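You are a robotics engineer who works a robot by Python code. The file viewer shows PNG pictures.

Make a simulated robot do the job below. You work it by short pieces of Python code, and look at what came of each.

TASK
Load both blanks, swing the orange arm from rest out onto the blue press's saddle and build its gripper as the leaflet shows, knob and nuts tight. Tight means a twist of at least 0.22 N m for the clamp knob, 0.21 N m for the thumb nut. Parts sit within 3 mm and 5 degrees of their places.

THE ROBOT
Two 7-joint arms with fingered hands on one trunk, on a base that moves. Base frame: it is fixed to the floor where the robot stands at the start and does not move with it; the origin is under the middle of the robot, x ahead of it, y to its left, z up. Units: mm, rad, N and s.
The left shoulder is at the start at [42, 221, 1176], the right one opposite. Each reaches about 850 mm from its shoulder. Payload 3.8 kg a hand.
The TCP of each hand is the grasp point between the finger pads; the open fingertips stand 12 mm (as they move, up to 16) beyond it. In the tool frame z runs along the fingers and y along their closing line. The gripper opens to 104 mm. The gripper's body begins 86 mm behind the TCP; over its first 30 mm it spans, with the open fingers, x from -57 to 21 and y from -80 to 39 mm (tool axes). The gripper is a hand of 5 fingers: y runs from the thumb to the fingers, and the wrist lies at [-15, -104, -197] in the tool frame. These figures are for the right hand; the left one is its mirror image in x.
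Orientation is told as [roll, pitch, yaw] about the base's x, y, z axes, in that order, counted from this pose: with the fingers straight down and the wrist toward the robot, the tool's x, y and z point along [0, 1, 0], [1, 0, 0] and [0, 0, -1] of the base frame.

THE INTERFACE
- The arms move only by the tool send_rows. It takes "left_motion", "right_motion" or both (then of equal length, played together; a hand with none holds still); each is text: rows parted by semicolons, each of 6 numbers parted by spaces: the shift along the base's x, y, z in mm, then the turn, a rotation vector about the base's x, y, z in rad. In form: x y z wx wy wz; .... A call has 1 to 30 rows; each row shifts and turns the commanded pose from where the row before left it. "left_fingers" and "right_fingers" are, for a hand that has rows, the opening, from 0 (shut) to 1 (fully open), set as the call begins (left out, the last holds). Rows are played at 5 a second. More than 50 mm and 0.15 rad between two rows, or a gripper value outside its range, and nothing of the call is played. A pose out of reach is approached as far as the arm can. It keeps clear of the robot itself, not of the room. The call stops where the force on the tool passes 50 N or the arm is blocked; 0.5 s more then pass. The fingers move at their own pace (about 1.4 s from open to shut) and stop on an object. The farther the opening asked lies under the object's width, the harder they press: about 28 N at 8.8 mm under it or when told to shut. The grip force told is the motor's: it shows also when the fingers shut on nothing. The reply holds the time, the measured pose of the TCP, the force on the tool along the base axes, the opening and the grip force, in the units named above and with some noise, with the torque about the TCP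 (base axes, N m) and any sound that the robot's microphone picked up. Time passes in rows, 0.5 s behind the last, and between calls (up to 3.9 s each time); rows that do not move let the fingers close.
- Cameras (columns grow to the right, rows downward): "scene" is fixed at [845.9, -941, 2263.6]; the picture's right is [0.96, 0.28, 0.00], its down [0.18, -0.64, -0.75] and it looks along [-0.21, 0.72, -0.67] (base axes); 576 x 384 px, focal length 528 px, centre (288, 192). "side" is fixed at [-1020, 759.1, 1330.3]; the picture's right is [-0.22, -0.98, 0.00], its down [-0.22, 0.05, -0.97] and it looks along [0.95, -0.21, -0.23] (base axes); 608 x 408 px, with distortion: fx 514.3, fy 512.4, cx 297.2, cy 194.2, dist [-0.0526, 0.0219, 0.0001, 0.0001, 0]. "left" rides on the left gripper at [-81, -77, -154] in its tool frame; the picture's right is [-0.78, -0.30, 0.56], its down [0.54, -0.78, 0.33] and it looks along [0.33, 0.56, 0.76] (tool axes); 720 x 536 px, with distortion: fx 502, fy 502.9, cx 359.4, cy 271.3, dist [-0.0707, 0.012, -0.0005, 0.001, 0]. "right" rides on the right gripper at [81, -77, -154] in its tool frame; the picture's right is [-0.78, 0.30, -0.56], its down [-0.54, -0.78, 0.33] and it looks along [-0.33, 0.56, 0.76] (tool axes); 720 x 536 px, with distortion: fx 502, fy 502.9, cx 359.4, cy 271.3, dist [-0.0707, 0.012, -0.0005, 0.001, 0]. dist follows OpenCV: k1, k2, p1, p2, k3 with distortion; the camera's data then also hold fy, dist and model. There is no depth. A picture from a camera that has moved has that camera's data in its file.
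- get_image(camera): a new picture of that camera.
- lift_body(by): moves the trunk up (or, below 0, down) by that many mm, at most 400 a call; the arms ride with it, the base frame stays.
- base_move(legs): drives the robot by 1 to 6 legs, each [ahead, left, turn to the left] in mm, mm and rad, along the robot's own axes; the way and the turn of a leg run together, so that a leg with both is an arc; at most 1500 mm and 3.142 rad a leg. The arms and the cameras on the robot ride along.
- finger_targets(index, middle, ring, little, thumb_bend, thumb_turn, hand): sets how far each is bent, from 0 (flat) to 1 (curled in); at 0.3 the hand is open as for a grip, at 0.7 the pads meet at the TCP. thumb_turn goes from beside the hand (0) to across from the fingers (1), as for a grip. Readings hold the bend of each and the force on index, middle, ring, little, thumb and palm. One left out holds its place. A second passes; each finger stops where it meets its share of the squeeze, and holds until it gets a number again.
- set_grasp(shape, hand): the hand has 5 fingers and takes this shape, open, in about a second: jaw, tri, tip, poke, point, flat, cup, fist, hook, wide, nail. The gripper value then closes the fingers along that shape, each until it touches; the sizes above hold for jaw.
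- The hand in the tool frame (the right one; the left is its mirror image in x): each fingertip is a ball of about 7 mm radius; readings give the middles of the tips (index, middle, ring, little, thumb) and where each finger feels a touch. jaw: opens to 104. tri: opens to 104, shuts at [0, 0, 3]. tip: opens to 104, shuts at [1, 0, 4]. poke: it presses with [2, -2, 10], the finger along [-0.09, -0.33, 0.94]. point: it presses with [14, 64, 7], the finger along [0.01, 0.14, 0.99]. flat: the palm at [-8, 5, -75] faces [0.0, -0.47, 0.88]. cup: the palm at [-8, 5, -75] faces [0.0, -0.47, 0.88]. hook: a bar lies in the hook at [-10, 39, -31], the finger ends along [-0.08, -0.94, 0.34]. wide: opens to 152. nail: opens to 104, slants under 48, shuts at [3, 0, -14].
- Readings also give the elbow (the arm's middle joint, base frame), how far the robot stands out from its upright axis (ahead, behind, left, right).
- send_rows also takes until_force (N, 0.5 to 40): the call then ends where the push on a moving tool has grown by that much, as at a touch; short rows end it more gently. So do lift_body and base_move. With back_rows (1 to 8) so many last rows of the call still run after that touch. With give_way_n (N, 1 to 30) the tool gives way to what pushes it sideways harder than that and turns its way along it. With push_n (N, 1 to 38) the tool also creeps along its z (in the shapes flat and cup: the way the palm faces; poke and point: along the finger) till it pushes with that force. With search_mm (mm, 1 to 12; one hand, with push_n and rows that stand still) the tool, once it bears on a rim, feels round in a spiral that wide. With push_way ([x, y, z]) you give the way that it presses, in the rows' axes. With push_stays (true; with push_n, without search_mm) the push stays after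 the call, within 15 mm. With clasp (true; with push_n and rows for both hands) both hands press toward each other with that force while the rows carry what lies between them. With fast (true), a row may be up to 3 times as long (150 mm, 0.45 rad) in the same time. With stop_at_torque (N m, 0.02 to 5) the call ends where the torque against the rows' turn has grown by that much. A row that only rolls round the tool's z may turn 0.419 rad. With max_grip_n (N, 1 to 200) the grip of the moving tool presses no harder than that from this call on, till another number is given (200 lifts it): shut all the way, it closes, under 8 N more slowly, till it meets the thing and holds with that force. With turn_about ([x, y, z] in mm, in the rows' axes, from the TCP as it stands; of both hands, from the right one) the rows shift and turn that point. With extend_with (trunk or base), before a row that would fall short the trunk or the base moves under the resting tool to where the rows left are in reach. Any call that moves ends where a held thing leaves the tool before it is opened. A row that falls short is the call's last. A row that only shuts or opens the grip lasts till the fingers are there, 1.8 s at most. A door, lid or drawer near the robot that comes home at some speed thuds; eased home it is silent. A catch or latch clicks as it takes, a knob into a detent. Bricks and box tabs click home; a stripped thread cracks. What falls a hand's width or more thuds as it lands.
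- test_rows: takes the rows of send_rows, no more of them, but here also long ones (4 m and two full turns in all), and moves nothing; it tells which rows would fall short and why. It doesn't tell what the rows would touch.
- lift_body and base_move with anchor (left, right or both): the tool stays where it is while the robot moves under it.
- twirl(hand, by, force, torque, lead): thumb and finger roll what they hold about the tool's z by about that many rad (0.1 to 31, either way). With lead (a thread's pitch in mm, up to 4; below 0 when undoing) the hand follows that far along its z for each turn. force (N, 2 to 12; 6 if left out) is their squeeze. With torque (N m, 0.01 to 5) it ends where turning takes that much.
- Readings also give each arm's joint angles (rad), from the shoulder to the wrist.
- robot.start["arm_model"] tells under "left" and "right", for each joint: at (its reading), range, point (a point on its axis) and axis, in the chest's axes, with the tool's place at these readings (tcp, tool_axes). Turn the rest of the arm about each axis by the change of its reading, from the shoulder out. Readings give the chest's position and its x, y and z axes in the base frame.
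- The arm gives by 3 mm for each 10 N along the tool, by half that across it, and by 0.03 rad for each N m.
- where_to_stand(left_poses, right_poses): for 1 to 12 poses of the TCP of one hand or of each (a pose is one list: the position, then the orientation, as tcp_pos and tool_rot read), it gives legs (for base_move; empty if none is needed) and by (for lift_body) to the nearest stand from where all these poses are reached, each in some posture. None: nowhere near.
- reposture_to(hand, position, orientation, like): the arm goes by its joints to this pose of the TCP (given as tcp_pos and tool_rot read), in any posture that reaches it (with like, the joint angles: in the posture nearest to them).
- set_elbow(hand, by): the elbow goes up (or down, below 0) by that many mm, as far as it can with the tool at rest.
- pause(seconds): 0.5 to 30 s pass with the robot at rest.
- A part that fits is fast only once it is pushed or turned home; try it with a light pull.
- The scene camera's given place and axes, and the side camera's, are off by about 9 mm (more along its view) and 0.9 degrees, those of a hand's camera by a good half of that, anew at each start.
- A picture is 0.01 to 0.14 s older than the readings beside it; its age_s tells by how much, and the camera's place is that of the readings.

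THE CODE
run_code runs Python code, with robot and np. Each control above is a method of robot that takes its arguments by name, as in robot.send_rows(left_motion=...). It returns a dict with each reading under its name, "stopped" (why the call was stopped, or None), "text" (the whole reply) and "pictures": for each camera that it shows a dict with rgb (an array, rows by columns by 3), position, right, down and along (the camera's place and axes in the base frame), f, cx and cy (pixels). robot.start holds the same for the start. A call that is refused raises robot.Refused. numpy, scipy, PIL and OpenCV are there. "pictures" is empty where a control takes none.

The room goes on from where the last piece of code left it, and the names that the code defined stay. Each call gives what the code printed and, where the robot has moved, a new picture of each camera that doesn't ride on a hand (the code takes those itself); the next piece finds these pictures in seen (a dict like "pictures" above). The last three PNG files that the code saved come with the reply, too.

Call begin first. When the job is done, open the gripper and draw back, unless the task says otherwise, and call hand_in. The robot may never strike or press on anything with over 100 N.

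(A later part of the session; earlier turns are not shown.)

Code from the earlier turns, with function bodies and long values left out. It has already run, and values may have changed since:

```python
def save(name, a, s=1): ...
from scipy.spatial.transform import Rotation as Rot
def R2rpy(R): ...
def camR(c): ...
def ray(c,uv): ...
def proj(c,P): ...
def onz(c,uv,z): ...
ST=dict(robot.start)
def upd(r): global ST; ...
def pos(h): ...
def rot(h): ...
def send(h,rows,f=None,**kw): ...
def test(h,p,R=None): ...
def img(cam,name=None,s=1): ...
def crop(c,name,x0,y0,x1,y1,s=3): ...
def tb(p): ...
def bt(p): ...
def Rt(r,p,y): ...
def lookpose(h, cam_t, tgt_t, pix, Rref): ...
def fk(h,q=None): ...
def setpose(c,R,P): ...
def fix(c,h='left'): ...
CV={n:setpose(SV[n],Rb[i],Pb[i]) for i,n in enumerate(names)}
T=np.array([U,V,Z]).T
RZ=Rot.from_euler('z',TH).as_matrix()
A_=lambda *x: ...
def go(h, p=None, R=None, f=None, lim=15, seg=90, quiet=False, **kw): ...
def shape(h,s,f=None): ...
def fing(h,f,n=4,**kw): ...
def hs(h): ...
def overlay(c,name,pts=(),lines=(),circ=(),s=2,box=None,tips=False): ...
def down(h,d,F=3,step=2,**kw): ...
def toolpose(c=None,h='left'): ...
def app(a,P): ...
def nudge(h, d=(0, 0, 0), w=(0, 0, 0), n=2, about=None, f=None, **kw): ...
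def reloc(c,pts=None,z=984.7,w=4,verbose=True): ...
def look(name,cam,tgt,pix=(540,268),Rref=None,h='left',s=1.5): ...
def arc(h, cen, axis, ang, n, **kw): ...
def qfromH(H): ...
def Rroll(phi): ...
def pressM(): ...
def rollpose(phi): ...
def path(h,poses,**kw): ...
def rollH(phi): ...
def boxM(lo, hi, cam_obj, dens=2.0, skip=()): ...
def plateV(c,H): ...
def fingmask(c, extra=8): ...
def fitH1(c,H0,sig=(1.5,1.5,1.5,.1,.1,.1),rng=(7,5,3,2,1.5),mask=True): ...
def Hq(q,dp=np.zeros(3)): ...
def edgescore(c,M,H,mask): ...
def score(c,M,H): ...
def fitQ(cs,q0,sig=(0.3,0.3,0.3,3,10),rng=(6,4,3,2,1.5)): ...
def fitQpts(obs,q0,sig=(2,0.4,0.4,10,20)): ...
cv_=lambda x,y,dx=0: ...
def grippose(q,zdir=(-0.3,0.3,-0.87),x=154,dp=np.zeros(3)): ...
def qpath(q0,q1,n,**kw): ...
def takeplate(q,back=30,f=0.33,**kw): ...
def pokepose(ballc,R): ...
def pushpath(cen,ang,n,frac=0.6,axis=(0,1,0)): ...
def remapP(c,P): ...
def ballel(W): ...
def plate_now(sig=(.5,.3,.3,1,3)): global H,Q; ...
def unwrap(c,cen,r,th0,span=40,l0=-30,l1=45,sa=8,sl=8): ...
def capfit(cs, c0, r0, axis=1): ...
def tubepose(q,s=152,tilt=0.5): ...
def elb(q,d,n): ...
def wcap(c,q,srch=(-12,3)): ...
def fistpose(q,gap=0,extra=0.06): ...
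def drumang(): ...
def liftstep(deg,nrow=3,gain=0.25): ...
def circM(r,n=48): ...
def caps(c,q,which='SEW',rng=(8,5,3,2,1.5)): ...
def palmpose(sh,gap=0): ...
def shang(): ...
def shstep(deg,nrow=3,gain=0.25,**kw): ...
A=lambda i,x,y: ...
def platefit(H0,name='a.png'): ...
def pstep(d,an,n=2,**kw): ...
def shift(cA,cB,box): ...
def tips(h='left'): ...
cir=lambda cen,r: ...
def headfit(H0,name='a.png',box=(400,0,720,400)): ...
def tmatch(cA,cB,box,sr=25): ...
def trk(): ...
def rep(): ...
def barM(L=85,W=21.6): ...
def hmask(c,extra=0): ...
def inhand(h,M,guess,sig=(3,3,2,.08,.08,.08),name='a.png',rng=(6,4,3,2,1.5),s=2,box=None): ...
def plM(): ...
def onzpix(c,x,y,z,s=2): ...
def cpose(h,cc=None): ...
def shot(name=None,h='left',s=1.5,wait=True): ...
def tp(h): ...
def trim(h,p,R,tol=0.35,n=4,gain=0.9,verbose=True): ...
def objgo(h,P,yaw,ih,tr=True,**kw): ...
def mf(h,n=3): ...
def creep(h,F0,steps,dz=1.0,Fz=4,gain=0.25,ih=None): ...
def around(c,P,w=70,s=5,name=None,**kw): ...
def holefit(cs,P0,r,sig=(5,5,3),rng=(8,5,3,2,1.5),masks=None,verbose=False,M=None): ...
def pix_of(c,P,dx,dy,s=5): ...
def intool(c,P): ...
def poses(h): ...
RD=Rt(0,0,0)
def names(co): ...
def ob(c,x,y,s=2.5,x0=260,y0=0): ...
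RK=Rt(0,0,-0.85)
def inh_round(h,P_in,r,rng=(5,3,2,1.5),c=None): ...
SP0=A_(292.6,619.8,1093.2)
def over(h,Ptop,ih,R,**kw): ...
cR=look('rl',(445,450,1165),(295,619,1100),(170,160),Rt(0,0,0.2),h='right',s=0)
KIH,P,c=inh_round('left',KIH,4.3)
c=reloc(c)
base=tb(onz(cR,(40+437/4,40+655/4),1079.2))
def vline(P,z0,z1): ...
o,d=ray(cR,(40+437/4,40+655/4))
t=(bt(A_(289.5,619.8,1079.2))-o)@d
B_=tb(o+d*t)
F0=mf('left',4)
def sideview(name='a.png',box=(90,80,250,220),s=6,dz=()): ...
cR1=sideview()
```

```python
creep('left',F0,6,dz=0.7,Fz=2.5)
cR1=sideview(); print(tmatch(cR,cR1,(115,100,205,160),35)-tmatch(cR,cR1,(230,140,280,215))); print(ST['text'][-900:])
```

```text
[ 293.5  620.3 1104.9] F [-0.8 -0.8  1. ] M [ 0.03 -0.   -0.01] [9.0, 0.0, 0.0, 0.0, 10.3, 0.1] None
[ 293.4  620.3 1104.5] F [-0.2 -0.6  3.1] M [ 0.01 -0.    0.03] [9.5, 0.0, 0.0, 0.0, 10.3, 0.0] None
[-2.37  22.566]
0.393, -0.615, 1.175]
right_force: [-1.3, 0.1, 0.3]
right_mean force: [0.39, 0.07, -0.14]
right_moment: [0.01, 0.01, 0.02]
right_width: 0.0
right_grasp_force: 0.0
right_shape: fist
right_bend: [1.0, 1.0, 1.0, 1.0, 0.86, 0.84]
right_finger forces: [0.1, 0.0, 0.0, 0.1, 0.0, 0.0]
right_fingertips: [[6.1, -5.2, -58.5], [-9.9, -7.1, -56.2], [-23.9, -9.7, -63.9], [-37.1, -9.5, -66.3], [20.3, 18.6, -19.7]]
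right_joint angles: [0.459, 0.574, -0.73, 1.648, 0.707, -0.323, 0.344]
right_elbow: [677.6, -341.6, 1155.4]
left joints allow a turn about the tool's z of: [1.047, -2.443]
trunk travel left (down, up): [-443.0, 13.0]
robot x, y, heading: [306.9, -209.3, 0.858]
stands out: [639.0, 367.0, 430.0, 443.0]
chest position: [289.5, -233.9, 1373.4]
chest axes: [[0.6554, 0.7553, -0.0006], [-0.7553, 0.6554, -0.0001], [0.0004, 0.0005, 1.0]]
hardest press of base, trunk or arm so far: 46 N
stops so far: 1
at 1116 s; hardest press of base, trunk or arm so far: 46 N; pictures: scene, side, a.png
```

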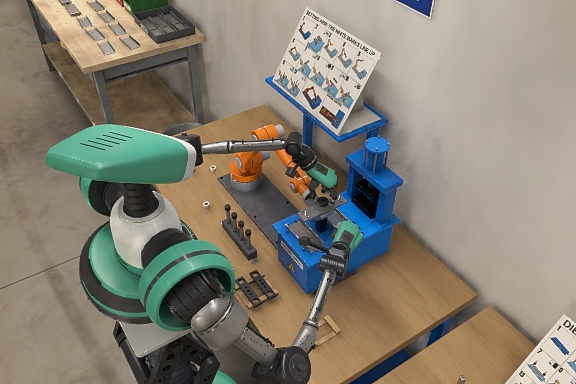

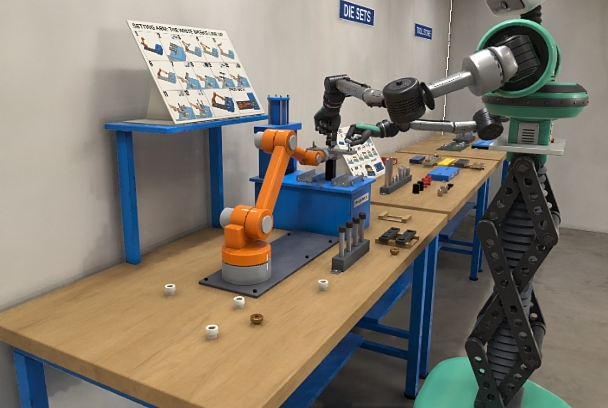

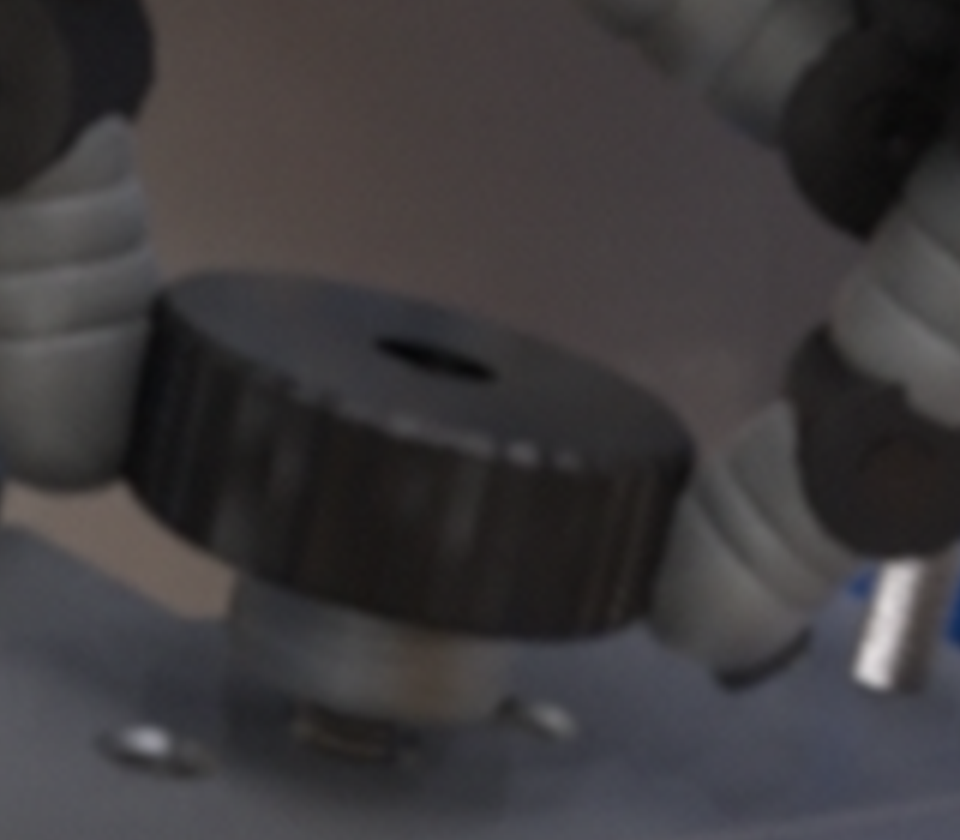

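```python
def twirl(h,by,**kw):
    r=upd(robot.twirl(hand=h,by=by,**kw))
    print([l for l in r['text'].split('\n') if not l.startswith(('left_','right_','chest','stands','robot x','trunk'))]); hs(h); return r
cK0=cR1
def knobz(c0=None):
    c=shot(None,'right',wait=False); s=tmatch(cK0,c,(148,130,178,148),30)-tmatch(cK0,c,(230,170,280,215)); print('shift px',s.round(1),'mm down %.2f'%(s[1]/2.3)); overlay(c,'a.png',s=6,box=(90,80,250,220)); return c
r=twirl('left',6.3,force=6,torque=0.12,lead=1.25); c=knobz(); print(np.round(poses('left'),1))
```

```text
['time: 1140.1', 'hardest press of base, trunk or arm so far: 46 N', 'stops so far: 1', 'fingers rolled: 6.266', 'strokes: 12']
left p [ 293.1  620.9 1100.9] F [-0.3 -0.8 -1. ] M [ 0.02  0.01 -0.01] w 41.2 g 0.0 ff [0.0, 0.0, 0.0, 0.0, 0.1, 0.1] stop None
shift px [-2.2  3.2] mm down 1.39
[[ 294.9  621.8 1101.1]
 [ 293.1  620.9 1100.9]
 [ 293.1  620.8 1101.5]]
at 1140 s; hardest press of base, trunk or arm so far: 46 N; pictures: scene, side, a.png
```

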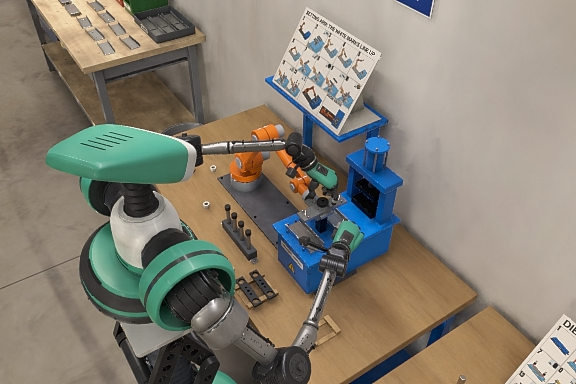

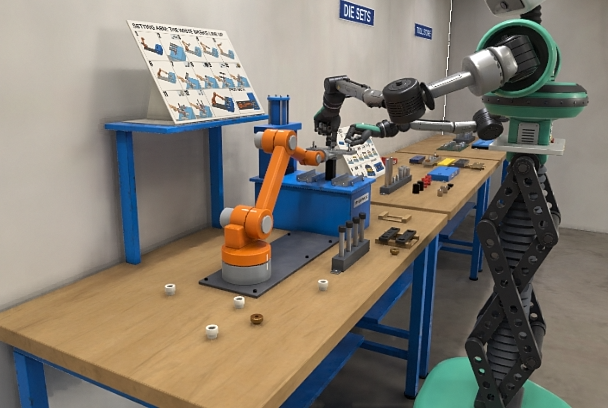

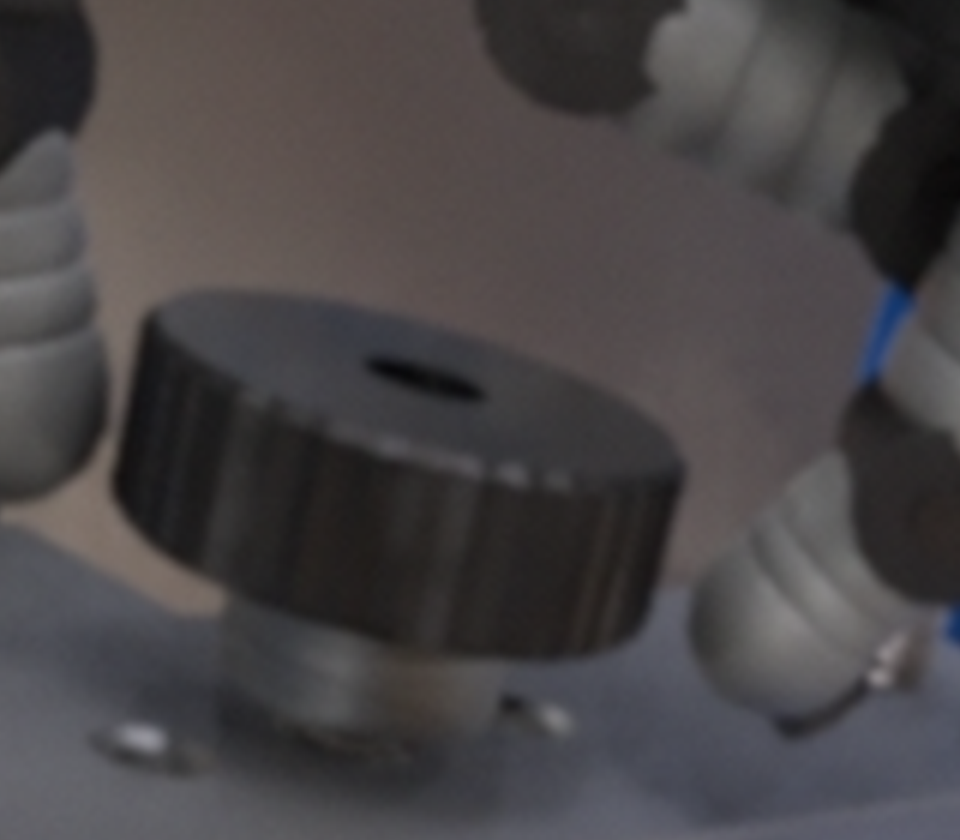

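```python
nudge('left',(-0.5,-0.7,1.8),n=1)
r=twirl('left',15.5,force=6,torque=0.12,lead=1.25); c=knobz(); print(np.round(poses('left'),1))
```

```text
['time: 1202.8', 'hardest press of base, trunk or arm so far: 46 N', 'stops so far: 1', 'fingers rolled: 13.561', 'strokes: 24', 'stopped: the twist at the wrist rose to the torque asked for']
left p [ 293.2  618.  1100.7] F [-0.  -0.6 -0.4] M [-0.01  0.04 -0.04] w 43.1 g 0.0 ff [0.0, 0.0, 0.1, 0.0, 0.1, 0.1] stop the twist at the wrist rose to the torque asked for
shift px [-4.  10.1] mm down 4.39
[[ 294.7  619.2 1101.2]
 [ 293.2  618.  1100.7]
 [ 292.5  619.7 1101.5]]
at 1203 s; hardest press of base, trunk or arm so far: 46 N; pictures: scene, side, a.png
```

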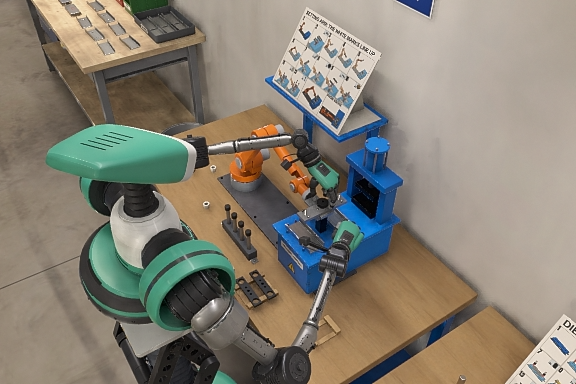

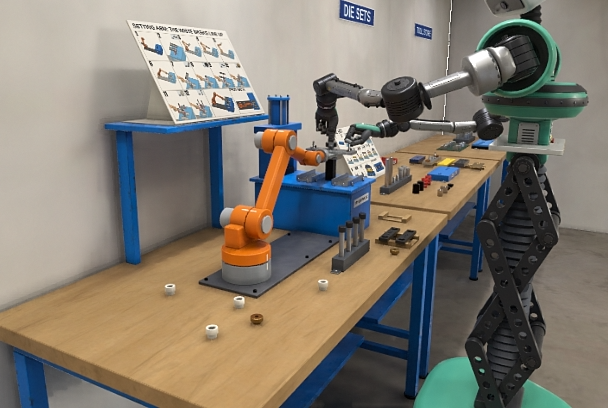

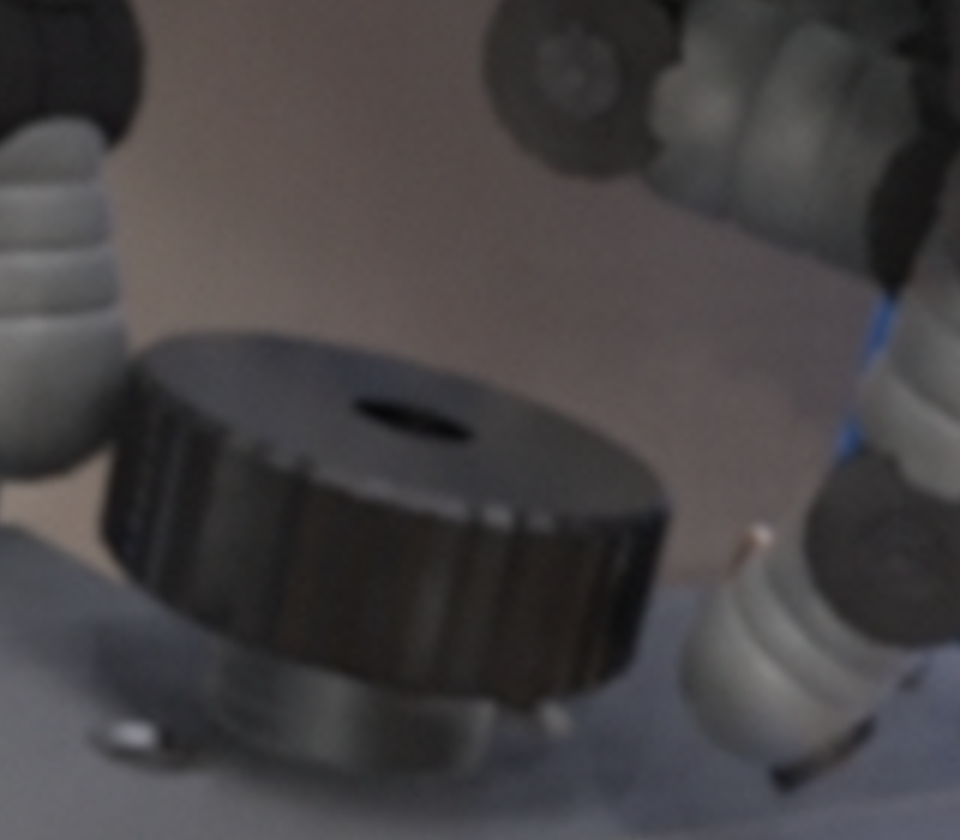

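```python
c=shot(None,'right'); print(R2rpy(RZ.T@rot('left')), ST["left joints allow a turn about the tool's z of"])
s=tmatch(cR,c,(230,170,280,215)); s2_=tmatch(cR,c,(100,195,130,212)); print(s,s2_)
Bs=B_+A_(-0.75,-0.67,0)
c_=dict(c); c_['rgb']=c['rgb']
for k_ in ('position','right','down','along'): c_[k_]=cR[k_]
overlay(c_,'a.png',circ=[(Bs,10),(Bs+A_(0,0,22.2),4.3),(Bs+A_(0,0,22.2),18.5),(Bs+A_(0,-18,0),4.15),(Bs+A_(0,18,0),4.15)],s=6,box=(90,90,250,230))
print(np.linalg.norm(np.array(c['position'])-cR['position']))
```

```text
[-0.001  0.005 -1.188] [1.047, -2.443]
[-21.058  -5.217] [-2.958 -1.   ]
0.14146976933053543
at 1203 s; hardest press of base, trunk or arm so far: 46 N; pictures: scene, side, a.png
```

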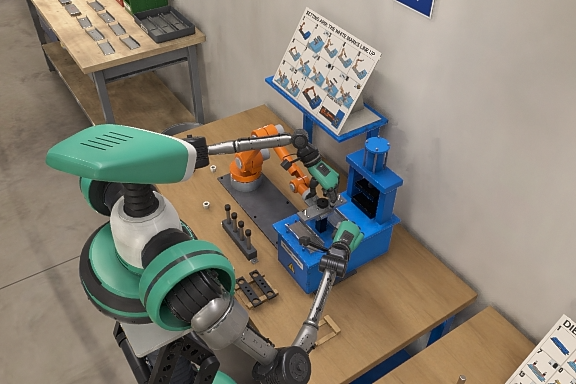

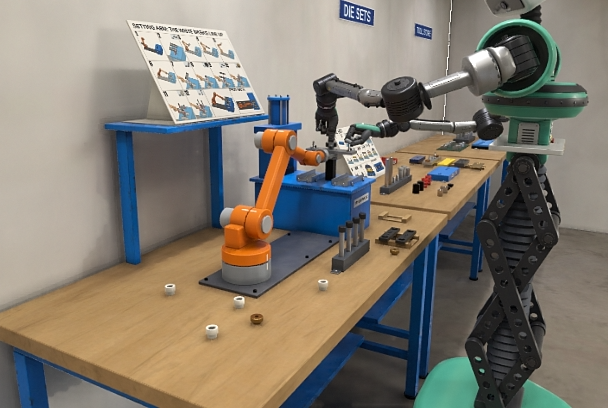

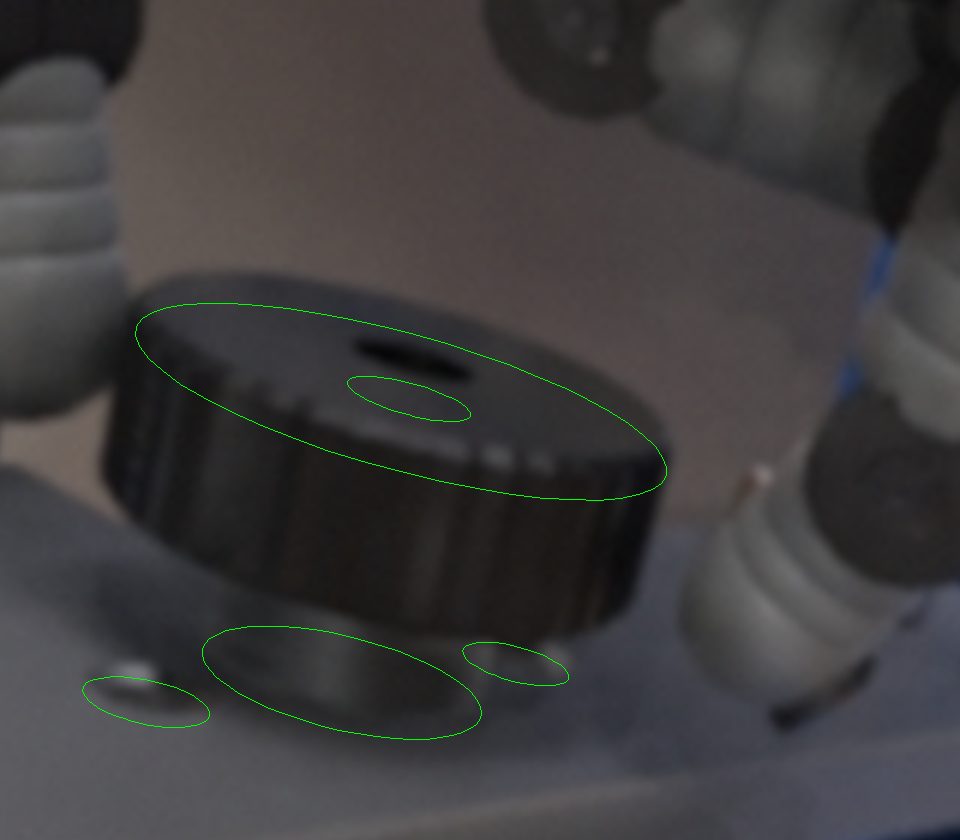

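```python
fing('left',0.5,n=3)
nudge('left',(0,0,-2),w=(0,0,0.6),n=5)
c=shot(); P=holefit([c],(292.6,619.8,1102.5),4.3,sig=(4,4,.01),rng=(6,4,2,1.5)); print(P,intool(c,P),np.round(poses('left'),1))
overlay(c,'a.png',circ=[(P,18.5),(P,4.3)],s=3,box=(220,200,520,536),tips=True)
```

```text
[ 291.816  620.201 1102.5  ] [ 2.174  0.428 -2.28 ] [[ 293.4  618.6 1100.2]
 [ 292.3  619.1 1100.5]
 [ 292.2  619.1 1100.1]]
at 1206 s; hardest press of base, trunk or arm so far: 46 N; pictures: scene, side, a.png
```

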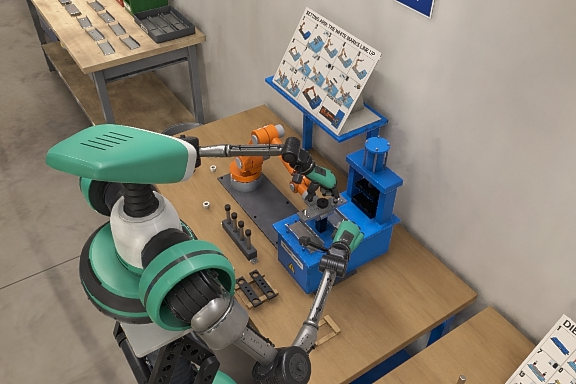

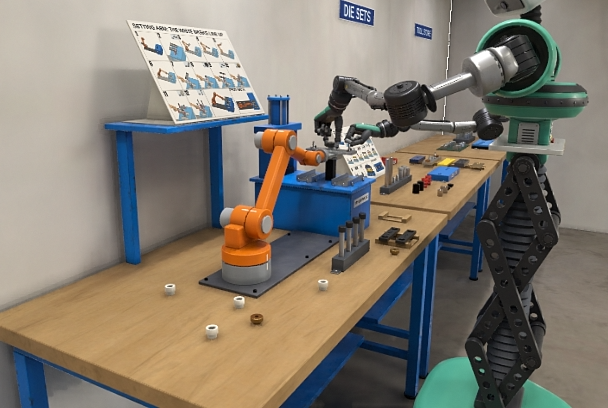

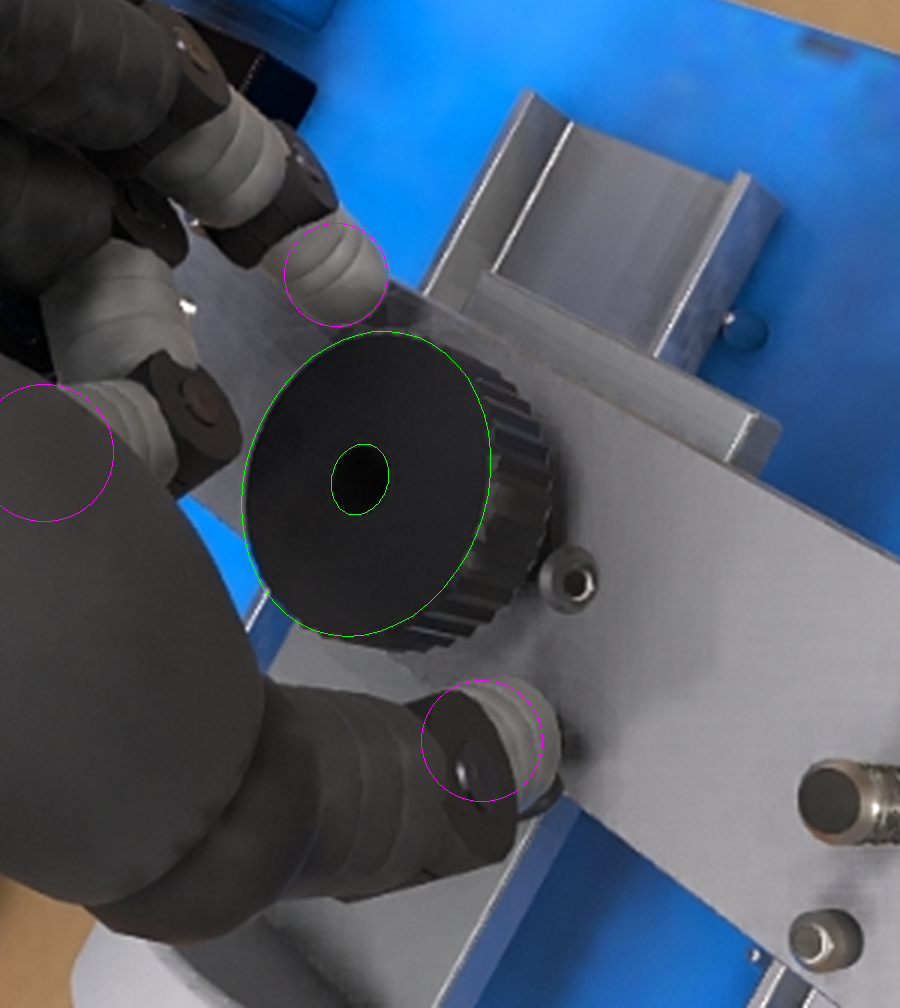

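```python
def tnudge(h,d,**kw): return send(h,[np.r_[rot(h)@np.array(d,float),0,0,0]],**kw)
tnudge('left',(1.6,0.6,1.0))
fing('left',0.0,n=6,max_grip_n=8); hs('left')
fing('left',0.0,n=4,max_grip_n=200); hs('left')
def mean_wrench(h,n=5):
    Ms=[];Fs=[]
    for i in range(n):
        send(h,[np.zeros(6)]); Ms.append(tb(ST[h+'_moment'])); Fs.append(tb(ST[h+'_force']))
    return np.mean(Fs,0),np.mean(Ms,0)
def wturn(h,steps,da=0.06,lim=0.3,lead=1.25):
    tot=0
    for i in range(steps):
        F_=tb(ST[h+'_mean force']); d=np.clip(F_*0.12,-.4,.4); d[2]-=lead*da/6.283
        r=send(h,[np.r_[bt(d),0,0,-da]]+[np.zeros(6)]*2); tot+=da; M_=tb(ST[h+'_moment'])
        print('%.2f'%tot,'Mz %.2f'%M_[2],'F',tb(ST[h+'_mean force']).round(1),ST[h+'_finger forces'],np.array(ST[h+'_fingertips'])[[0,4]].tolist(),r['stopped'],[l for l in r['text'].split('\n') if 'ound' in l])
        if r['stopped'] or M_[2]>=lim: break
wturn('left',10,lim=0.28)
c=shot(wait=False); crop(c,'a.png',220,200,520,536,3)
```

```text
left p [ 293.   619.7 1098.6] F [ 1.1 -1.3 -0.6] M [-0.01  0.    0.02] w 31.8 g 7.6 ff [6.3, 0.1, 0.0, 0.1, 7.2, 0.0] stop None
left p [ 289.9  620.8 1098.6] F [-0.8 -1.9  0.5] M [ 0.01 -0.06  0.01] w 27.1 g 28.1 ff [25.5, 0.0, 0.1, 0.0, 27.3, 0.0] stop None
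0.06 Mz 0.10 F [-1.4 -1.3  0.2] [26.0, 0.0, 0.1, 0.0, 27.2, 0.1] [[-0.1, 21.5, 3.8], [-1.7, -22.9, 2.7]] None []
0.12 Mz 0.19 F [-2.6 -0.3 -0.1] [26.6, 0.0, 0.0, 0.1, 27.4, 0.0] [[-0.9, 21.4, 3.8], [-1.7, -22.9, 2.7]] None []
0.18 Mz 0.20 F [-2.3  0.   0. ] [26.5, 0.1, 0.1, 0.0, 27.4, 0.0] [[-0.9, 21.4, 3.8], [-1.7, -22.9, 2.7]] None []
0.24 Mz 0.24 F [-2.   0.6  0.1] [26.7, 0.0, 0.0, 0.0, 27.6, 0.0] [[-0.9, 21.4, 3.8], [-1.7, -22.9, 2.7]] None []
0.30 Mz 0.27 F [-0.9 -0.7  0.2] [26.9, 0.0, 0.0, 0.0, 27.8, 0.0] [[-0.9, 21.4, 3.8], [-1.7, -22.9, 2.7]] None []
0.36 Mz 0.16 F [ 0.6 -2.2  0. ] [26.7, 0.0, 0.0, 0.0, 27.3, 0.0] [[1.3, 22.6, 3.8], [-1.7, -22.9, 2.7]] None []
0.42 Mz 0.30 F [-0.3 -1.5  0.3] [27.6, 0.1, 0.0, 0.1, 28.5, 0.0] [[1.3, 22.6, 3.8], [-1.7, -22.9, 2.7]] None []
at 1215 s; hardest press of base, trunk or arm so far: 46 N; pictures: scene, side, a.png
```

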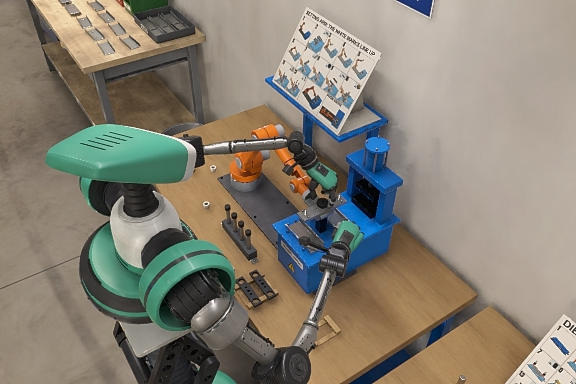

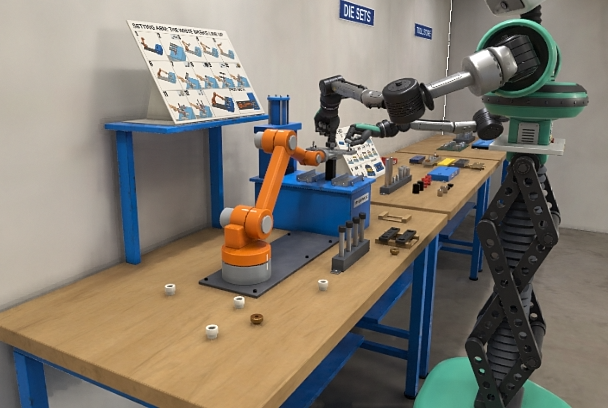

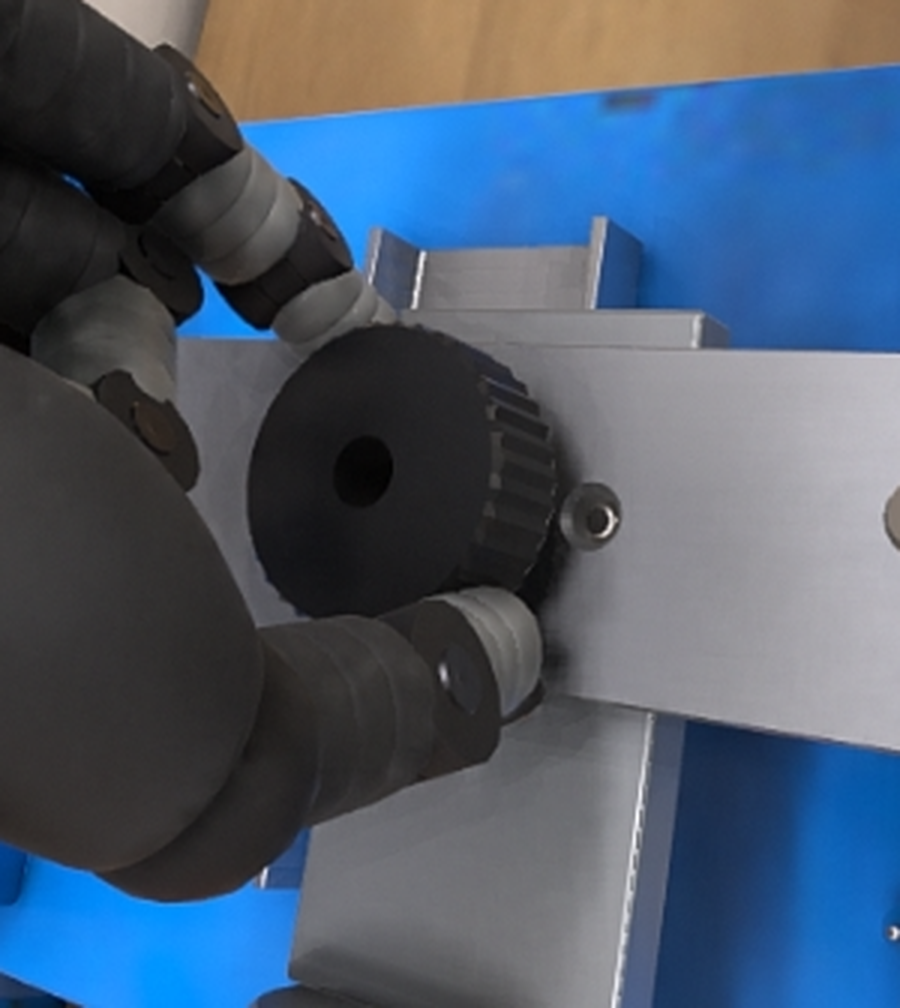

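```python
print(np.round(mean_wrench('left',6),3))
wturn('left',1,da=0.05); print(np.round(mean_wrench('left',6),3))
cq0=shot(None,'right',wait=False)
nudge('left',w=(0,0,0.08),n=1); print(np.round(mean_wrench('left',3),3))
fing('left',0.5,n=4); print(np.round(mean_wrench('left',6),3))
c=shot(None,'right'); overlay(c,'a.png',s=6,box=(90,90,250,230))
```

```text
[[ 0.399 -1.575 -0.033]
 [-0.001 -0.016  0.235]]
0.05 Mz 0.26 F [ 0.5 -1.6  0.8] [28.4, 0.1, 0.1, 0.0, 29.0, 0.0] [[0.4, 22.0, 4.1], [0.3, -23.2, 3.6]] None []
[[ 0.436 -1.719  0.683]
 [ 0.022 -0.01   0.267]]
[[ 1.109 -3.101 -0.133]
 [-0.007 -0.028  0.17 ]]
[[ 0.13   0.003 -0.217]
 [ 0.004  0.006 -0.003]]
at 1225 s; hardest press of base, trunk or arm so far: 46 N; pictures: scene, side, a.png
```

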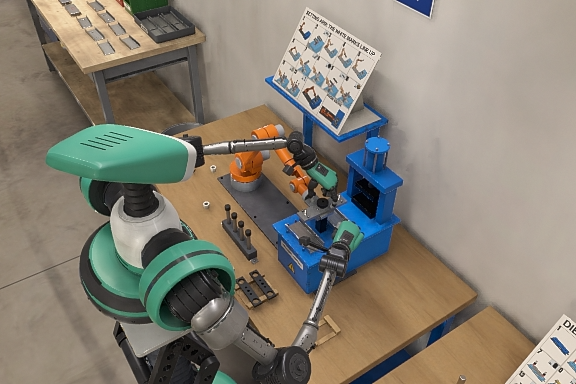

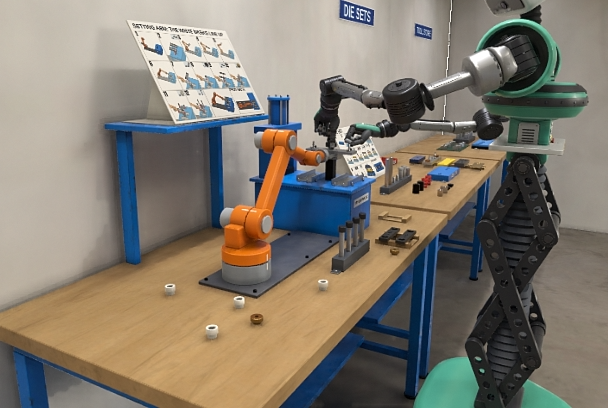

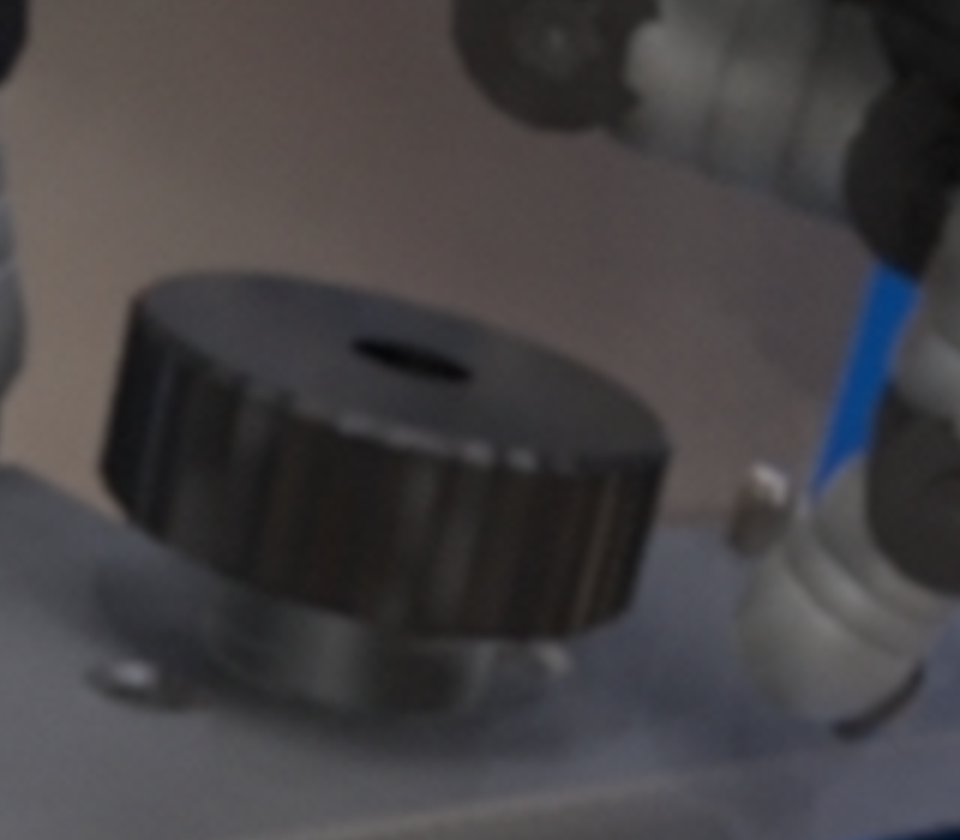

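```python
nudge('left',(0,0,50),n=5)
for cam in [(470,480,1095),(500,520,1095),(460,440,1092)]:
  for pix in [(170,200),(150,330)]:
    p,R=lookpose('right',cam,(290,619,1085),pix,Rt(0.3,-0.8,0.3))
    print(cam,pix,tb(p).round(),R2rpy(RZ.T@R),'wrist',tb(p+R@A_(-15,-104,-197)).round(),test('right',p,R).split('\n')[0][:90])
```

```text
(470, 480, 1095) (170, 200) [ 387.  646. 1053.] [ 0.435 -0.93   0.511] wrist [ 569.  518. 1072.] every row is in reach
(470, 480, 1095) (150, 330) [ 376.  645. 1091.] [ 0.722 -1.123  0.299] wrist [ 561.  525. 1057.] every row is in reach
(500, 520, 1095) (170, 200) [ 383.  663. 1051.] [ 0.477 -0.92   0.694] wrist [ 588.  578. 1070.] every row is in reach
(500, 520, 1095) (150, 330) [ 373.  661. 1087.] [ 0.82  -1.09   0.426] wrist [ 578.  582. 1052.] every row is in reach
(460, 440, 1092) (170, 200) [ 403.  618. 1054.] [ 0.414 -0.952  0.376] wrist [ 564.  463. 1070.] every row is in reach
(460, 440, 1092) (150, 330) [ 392.  618. 1094.] [ 0.665 -1.158  0.199] wrist [ 558.  472. 1057.] every row is in reach
at 1227 s; hardest press of base, trunk or arm so far: 46 N; pictures: scene, side
```

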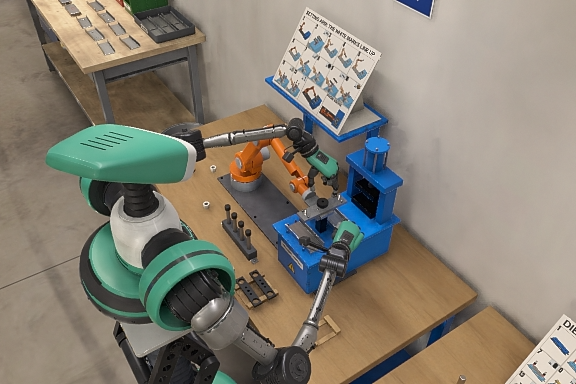

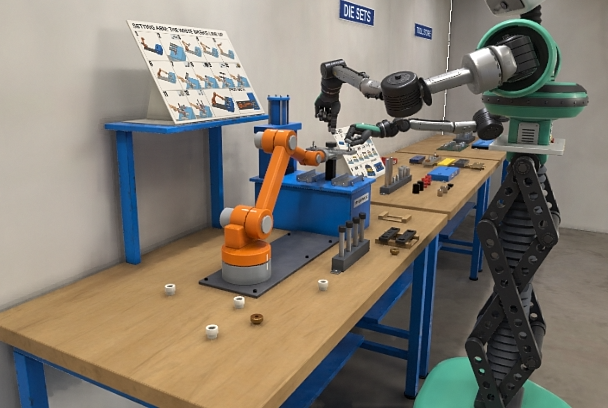

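```python
c=look('rlow',(470,480,1086),(290,619,1083),(160,290),Rt(0.3,-0.8,0.3),h='right',s=0); cLow=c
x,y=proj(c,bt((290,619,1088)))[0]; crop(c,'a.png',int(x-110),int(y-70),int(x+110),int(y+70),7); print(tb(c['position']))
```

```text
rlow tcp [ 377.  646. 1076.] [ 0.634 -1.096  0.374]
right at [ 377.1  645.6 1075.6] err 0.3 0.003 clear (102, 'wrist-box0') elb [ 704.  268. 1210.] q [0.915, 0.489, -1.459, 1.023, 0.754, 0.759, 0.649]
[ 469.82   480.719 1085.031]
at 1230 s; hardest press of base, trunk or arm so far: 46 N; pictures: scene, side, a.png
```

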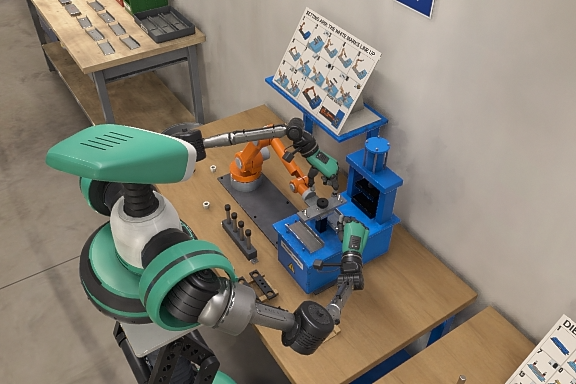

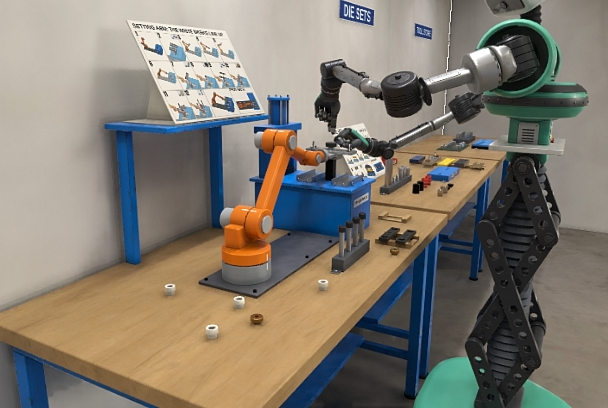

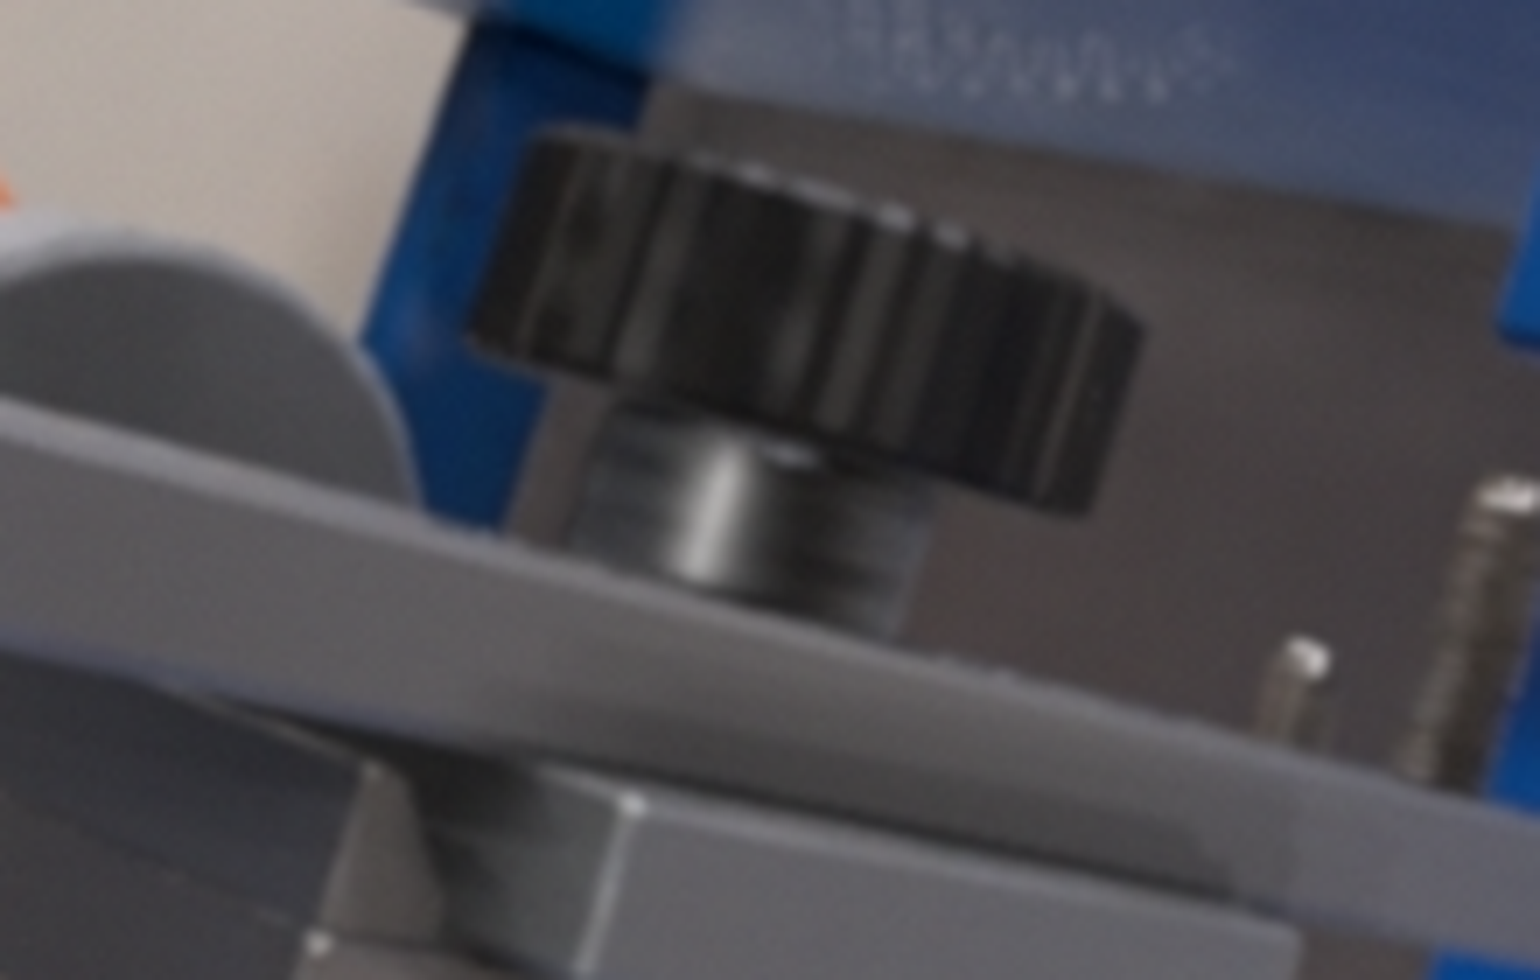

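```python
RK=Rt(0,0,-0.45)
go('left',(292.4,619.6,1125),RK,quiet=True)
def centre_on(h,Ptop,r,want,n=2,zfix=True,**kw):
    # bring the round part's top centre to the tool-frame place 'want'
    for i in range(n):
        c=shot(None,h); P=holefit([c],Ptop,r,sig=(4,4,.01),rng=(6,4,2,1.5),**kw); it=intool(c,P); print('in tool',it.round(1),'at',P.round(1))
        e=it-np.array(want,float)
        if np.linalg.norm(e[:2])<0.6 and abs(e[2])<0.8: break
        r_=send(h,[np.r_[rot(h)@e,0,0,0]/max(1,int(np.ceil(np.linalg.norm(e)/3)))]*max(1,int(np.ceil(np.linalg.norm(e)/3))),until_force=3)
        if r_['stopped']: print(r_['stopped']); hs(h); break
    return P,c
centre_on('left',A_(292.4,619.6,1103.2),4.3,(0.3,0,-15),n=1)
centre_on('left',A_(292.4,619.6,1103.2),4.3,(0.3,0,-3.5),n=3)
fing('left',0.0,n=6,max_grip_n=8); hs('left')
fing('left',0.0,n=4,max_grip_n=200); hs('left')
wturn('left',9,lim=0.34); print(np.round(mean_wrench('left',6),3))
```

```text
in tool [ 1.8 -1.  20.4] at [ 291.3  620.1 1103.2]
stopped in row 12 (left hand): the force on the tool changed by as much as was asked; the commanded pose now lies on the row's line, as far along as the tool got
left p [ 291.7  621.2 1093.5] F [0.8 0.  0.9] M [ 0.01 -0.03 -0.01] w 51.3 g 0.1 ff [1.2, 0.0, 0.0, 0.0, 0.0, 0.0] stop stopped in row 12 (left hand): the force on the tool changed by as much as was asked; the commanded pose now lies on the row's line, as far along as the tool got
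in tool [  0.2  -1.8 -10.4] at [ 292.3  620.4 1103.2]
in tool [ 1.   1.7 -1.2] at [ 290.5  622.1 1103.2]
in tool [-1.2 -1.  -4.8] at [ 291.2  620.  1103.2]
left p [ 291.9  620.3 1099.4] F [1.9 0.5 0.1] M [-0.03  0.01  0.01] w 30.8 g 7.8 ff [7.9, 0.0, 0.0, 0.1, 7.1, 0.0] stop None
left p [ 291.8  620.1 1099.2] F [-0.2  0.5  0.2] M [0.   0.03 0.01] w 27.3 g 27.5 ff [25.9, 0.0, 0.0, 0.1, 25.8, 0.0] stop None
0.06 Mz 0.11 F [-0.1  0.1 -0.1] [25.6, 0.1, 0.1, 0.0, 25.8, 0.0] [[0.4, 21.9, 3.9], [-2.1, -23.0, 2.6]] None []
0.12 Mz 0.18 F [-1.7  1.2  0.1] [26.7, 0.1, 0.1, 0.0, 26.4, 0.0] [[0.6, 21.3, 3.8], [-3.7, -22.7, 2.9]] None []
0.18 Mz 0.31 F [-1.6  1.8  0.1] [28.8, 0.0, 0.1, 0.0, 27.5, 0.0] [[0.1, 22.0, 3.9], [-3.7, -22.7, 2.9]] None []
0.24 Mz 0.32 F [-1.7  0.9  0.1] [28.1, 0.0, 0.0, 0.0, 28.2, 0.0] [[0.1, 22.0, 3.9], [-3.7, -22.7, 2.9]] None []
0.30 Mz 0.33 F [-1.5  0.  -0. ] [27.8, 0.1, 0.1, 0.0, 28.8, 0.0] [[0.1, 22.0, 3.9], [-2.5, -22.8, 3.6]] None []
0.36 Mz 0.34 F [-0.9 -1.   0.1] [27.6, 0.0, 0.0, 0.1, 28.9, 0.1] [[0.1, 22.0, 3.9], [-0.6, -23.4, 2.5]] None []
[[ 0.107 -1.366 -0.2  ]
 [ 0.008 -0.002  0.337]]
at 1248 s; hardest press of base, trunk or arm so far: 46 N; pictures: scene, side
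```

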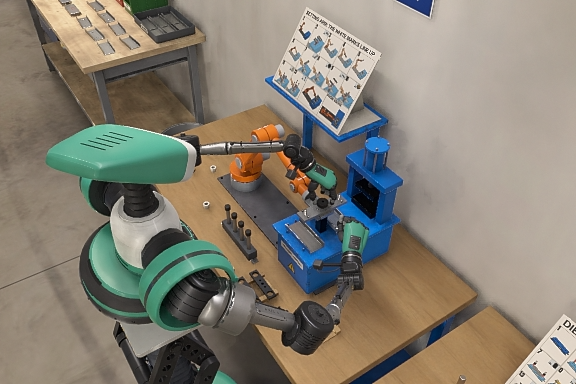

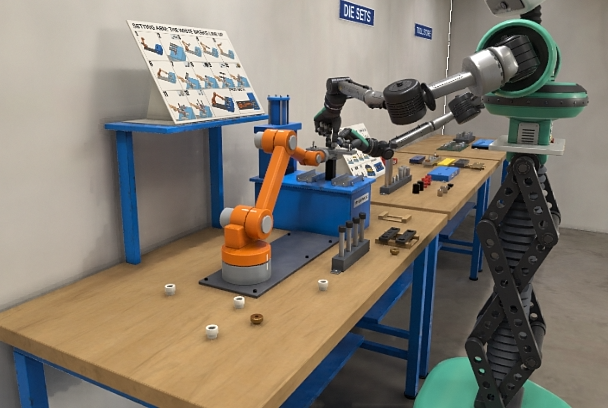

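```python
nudge('left',w=(0,0,0.12),n=1); fing('left',0.5,n=4); hs('left'); nudge('left',(0,0,60),n=5)
def fused(h,raw):
    R_,p_=cpose(h,raw); P,Rf=fk(h)
    pm=(p_+pos(h)+P[-1])/3; Rm=Rot.from_matrix(np.array([R_,R_,rot(h)])).mean().as_matrix(); return R_,p_,Rm,pm
def shot(name=None,h='left',s=1.5,wait=True):
    if wait: upd(robot.pause(seconds=0.5))
    raw=img(h); R_,p_,Rm,pm=fused(h,raw); c=fix(raw,h)
    c=setpose(c,camR(c),np.array(c['position'])+pm-p_)
    c['tcp']=pm; c['R']=R_; c['hand']=h; c['tips']=np.array(ST[h+'_fingertips'])
    if name: CV[name]=c; save(name+'.png',c['rgb'],s)
    return c
def tp(h):
    R_,p_,Rm,pm=fused(h,img(h)); return T.T@R_,tb(pm)
def trim(h,p,R,tol=0.6,n=2,gain=0.9,verbose=True):
    for i in range(n+1):
        R_,p_,Rm,pm=fused(h,img(h)); e=bt(p)-pm; w=Rot.from_matrix(R@Rm.T).as_rotvec()
        if (np.linalg.norm(e)<tol and np.linalg.norm(w)<0.006) or i==n: break
        r=send(h,[np.r_[e*gain,w*gain],np.zeros(6)]); assert not r['stopped'],r['stopped']
    if verbose: print('trim',i,tb(pm).round(1),'err',tb(e).round(1),'ang %.3f'%np.linalg.norm(w))
go('right',(470,560,1150),Rt(0.4,-0.6,0.3)); go('right',(600,470,1200),Rt(0.1,-0.2,0.1)); go('right',(720,380,1250),RD)
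go('left',(260,420,1150),RD); shape('left','tri',0.5)
print(test('left',bt((277,340,823)),RD).split('\n')[0])
```

```text
left p [ 291.9  619.9 1100.1] F [-0.6  0.1 -0.9] M [0.   0.01 0.  ] w 52.2 g 0.1 ff [0.0, 0.1, 0.0, 0.0, 0.1, 0.0] stop None
right at [ 470.1  558.4 1147.8] err 2.7 0.001 clear (258, 'wrist-box0') elb [ 792.  139. 1178.] q [0.278, 0.792, -0.466, 2.019, 0.794, -0.508, 0.403]
right at [ 600.6  470.4 1199.4] err 1.0 0.006 clear (393, 'cam-orange4') elb [ 862.  102. 1268.] q [0.173, 1.169, -0.094, 2.386, 0.869, -1.211, 0.759]
right at [ 718.5  379.6 1249.6] err 1.6 0.006 clear (457, 'elbow-box4') elb [ 859.   44. 1245.] q [-0.234, 1.056, 0.724, 2.436, 1.197, -1.674, 0.466]
left at [ 260.6  420.5 1149. ] err 1.3 0.010 clear (263, 'elbow-orange2') elb [ -62.  227. 1271.] q [0.963, 0.894, -1.08, 2.402, 0.682, -1.674, 1.253]
every row is in reach
at 1266 s; hardest press of base, trunk or arm so far: 46 N; pictures: scene, side
```

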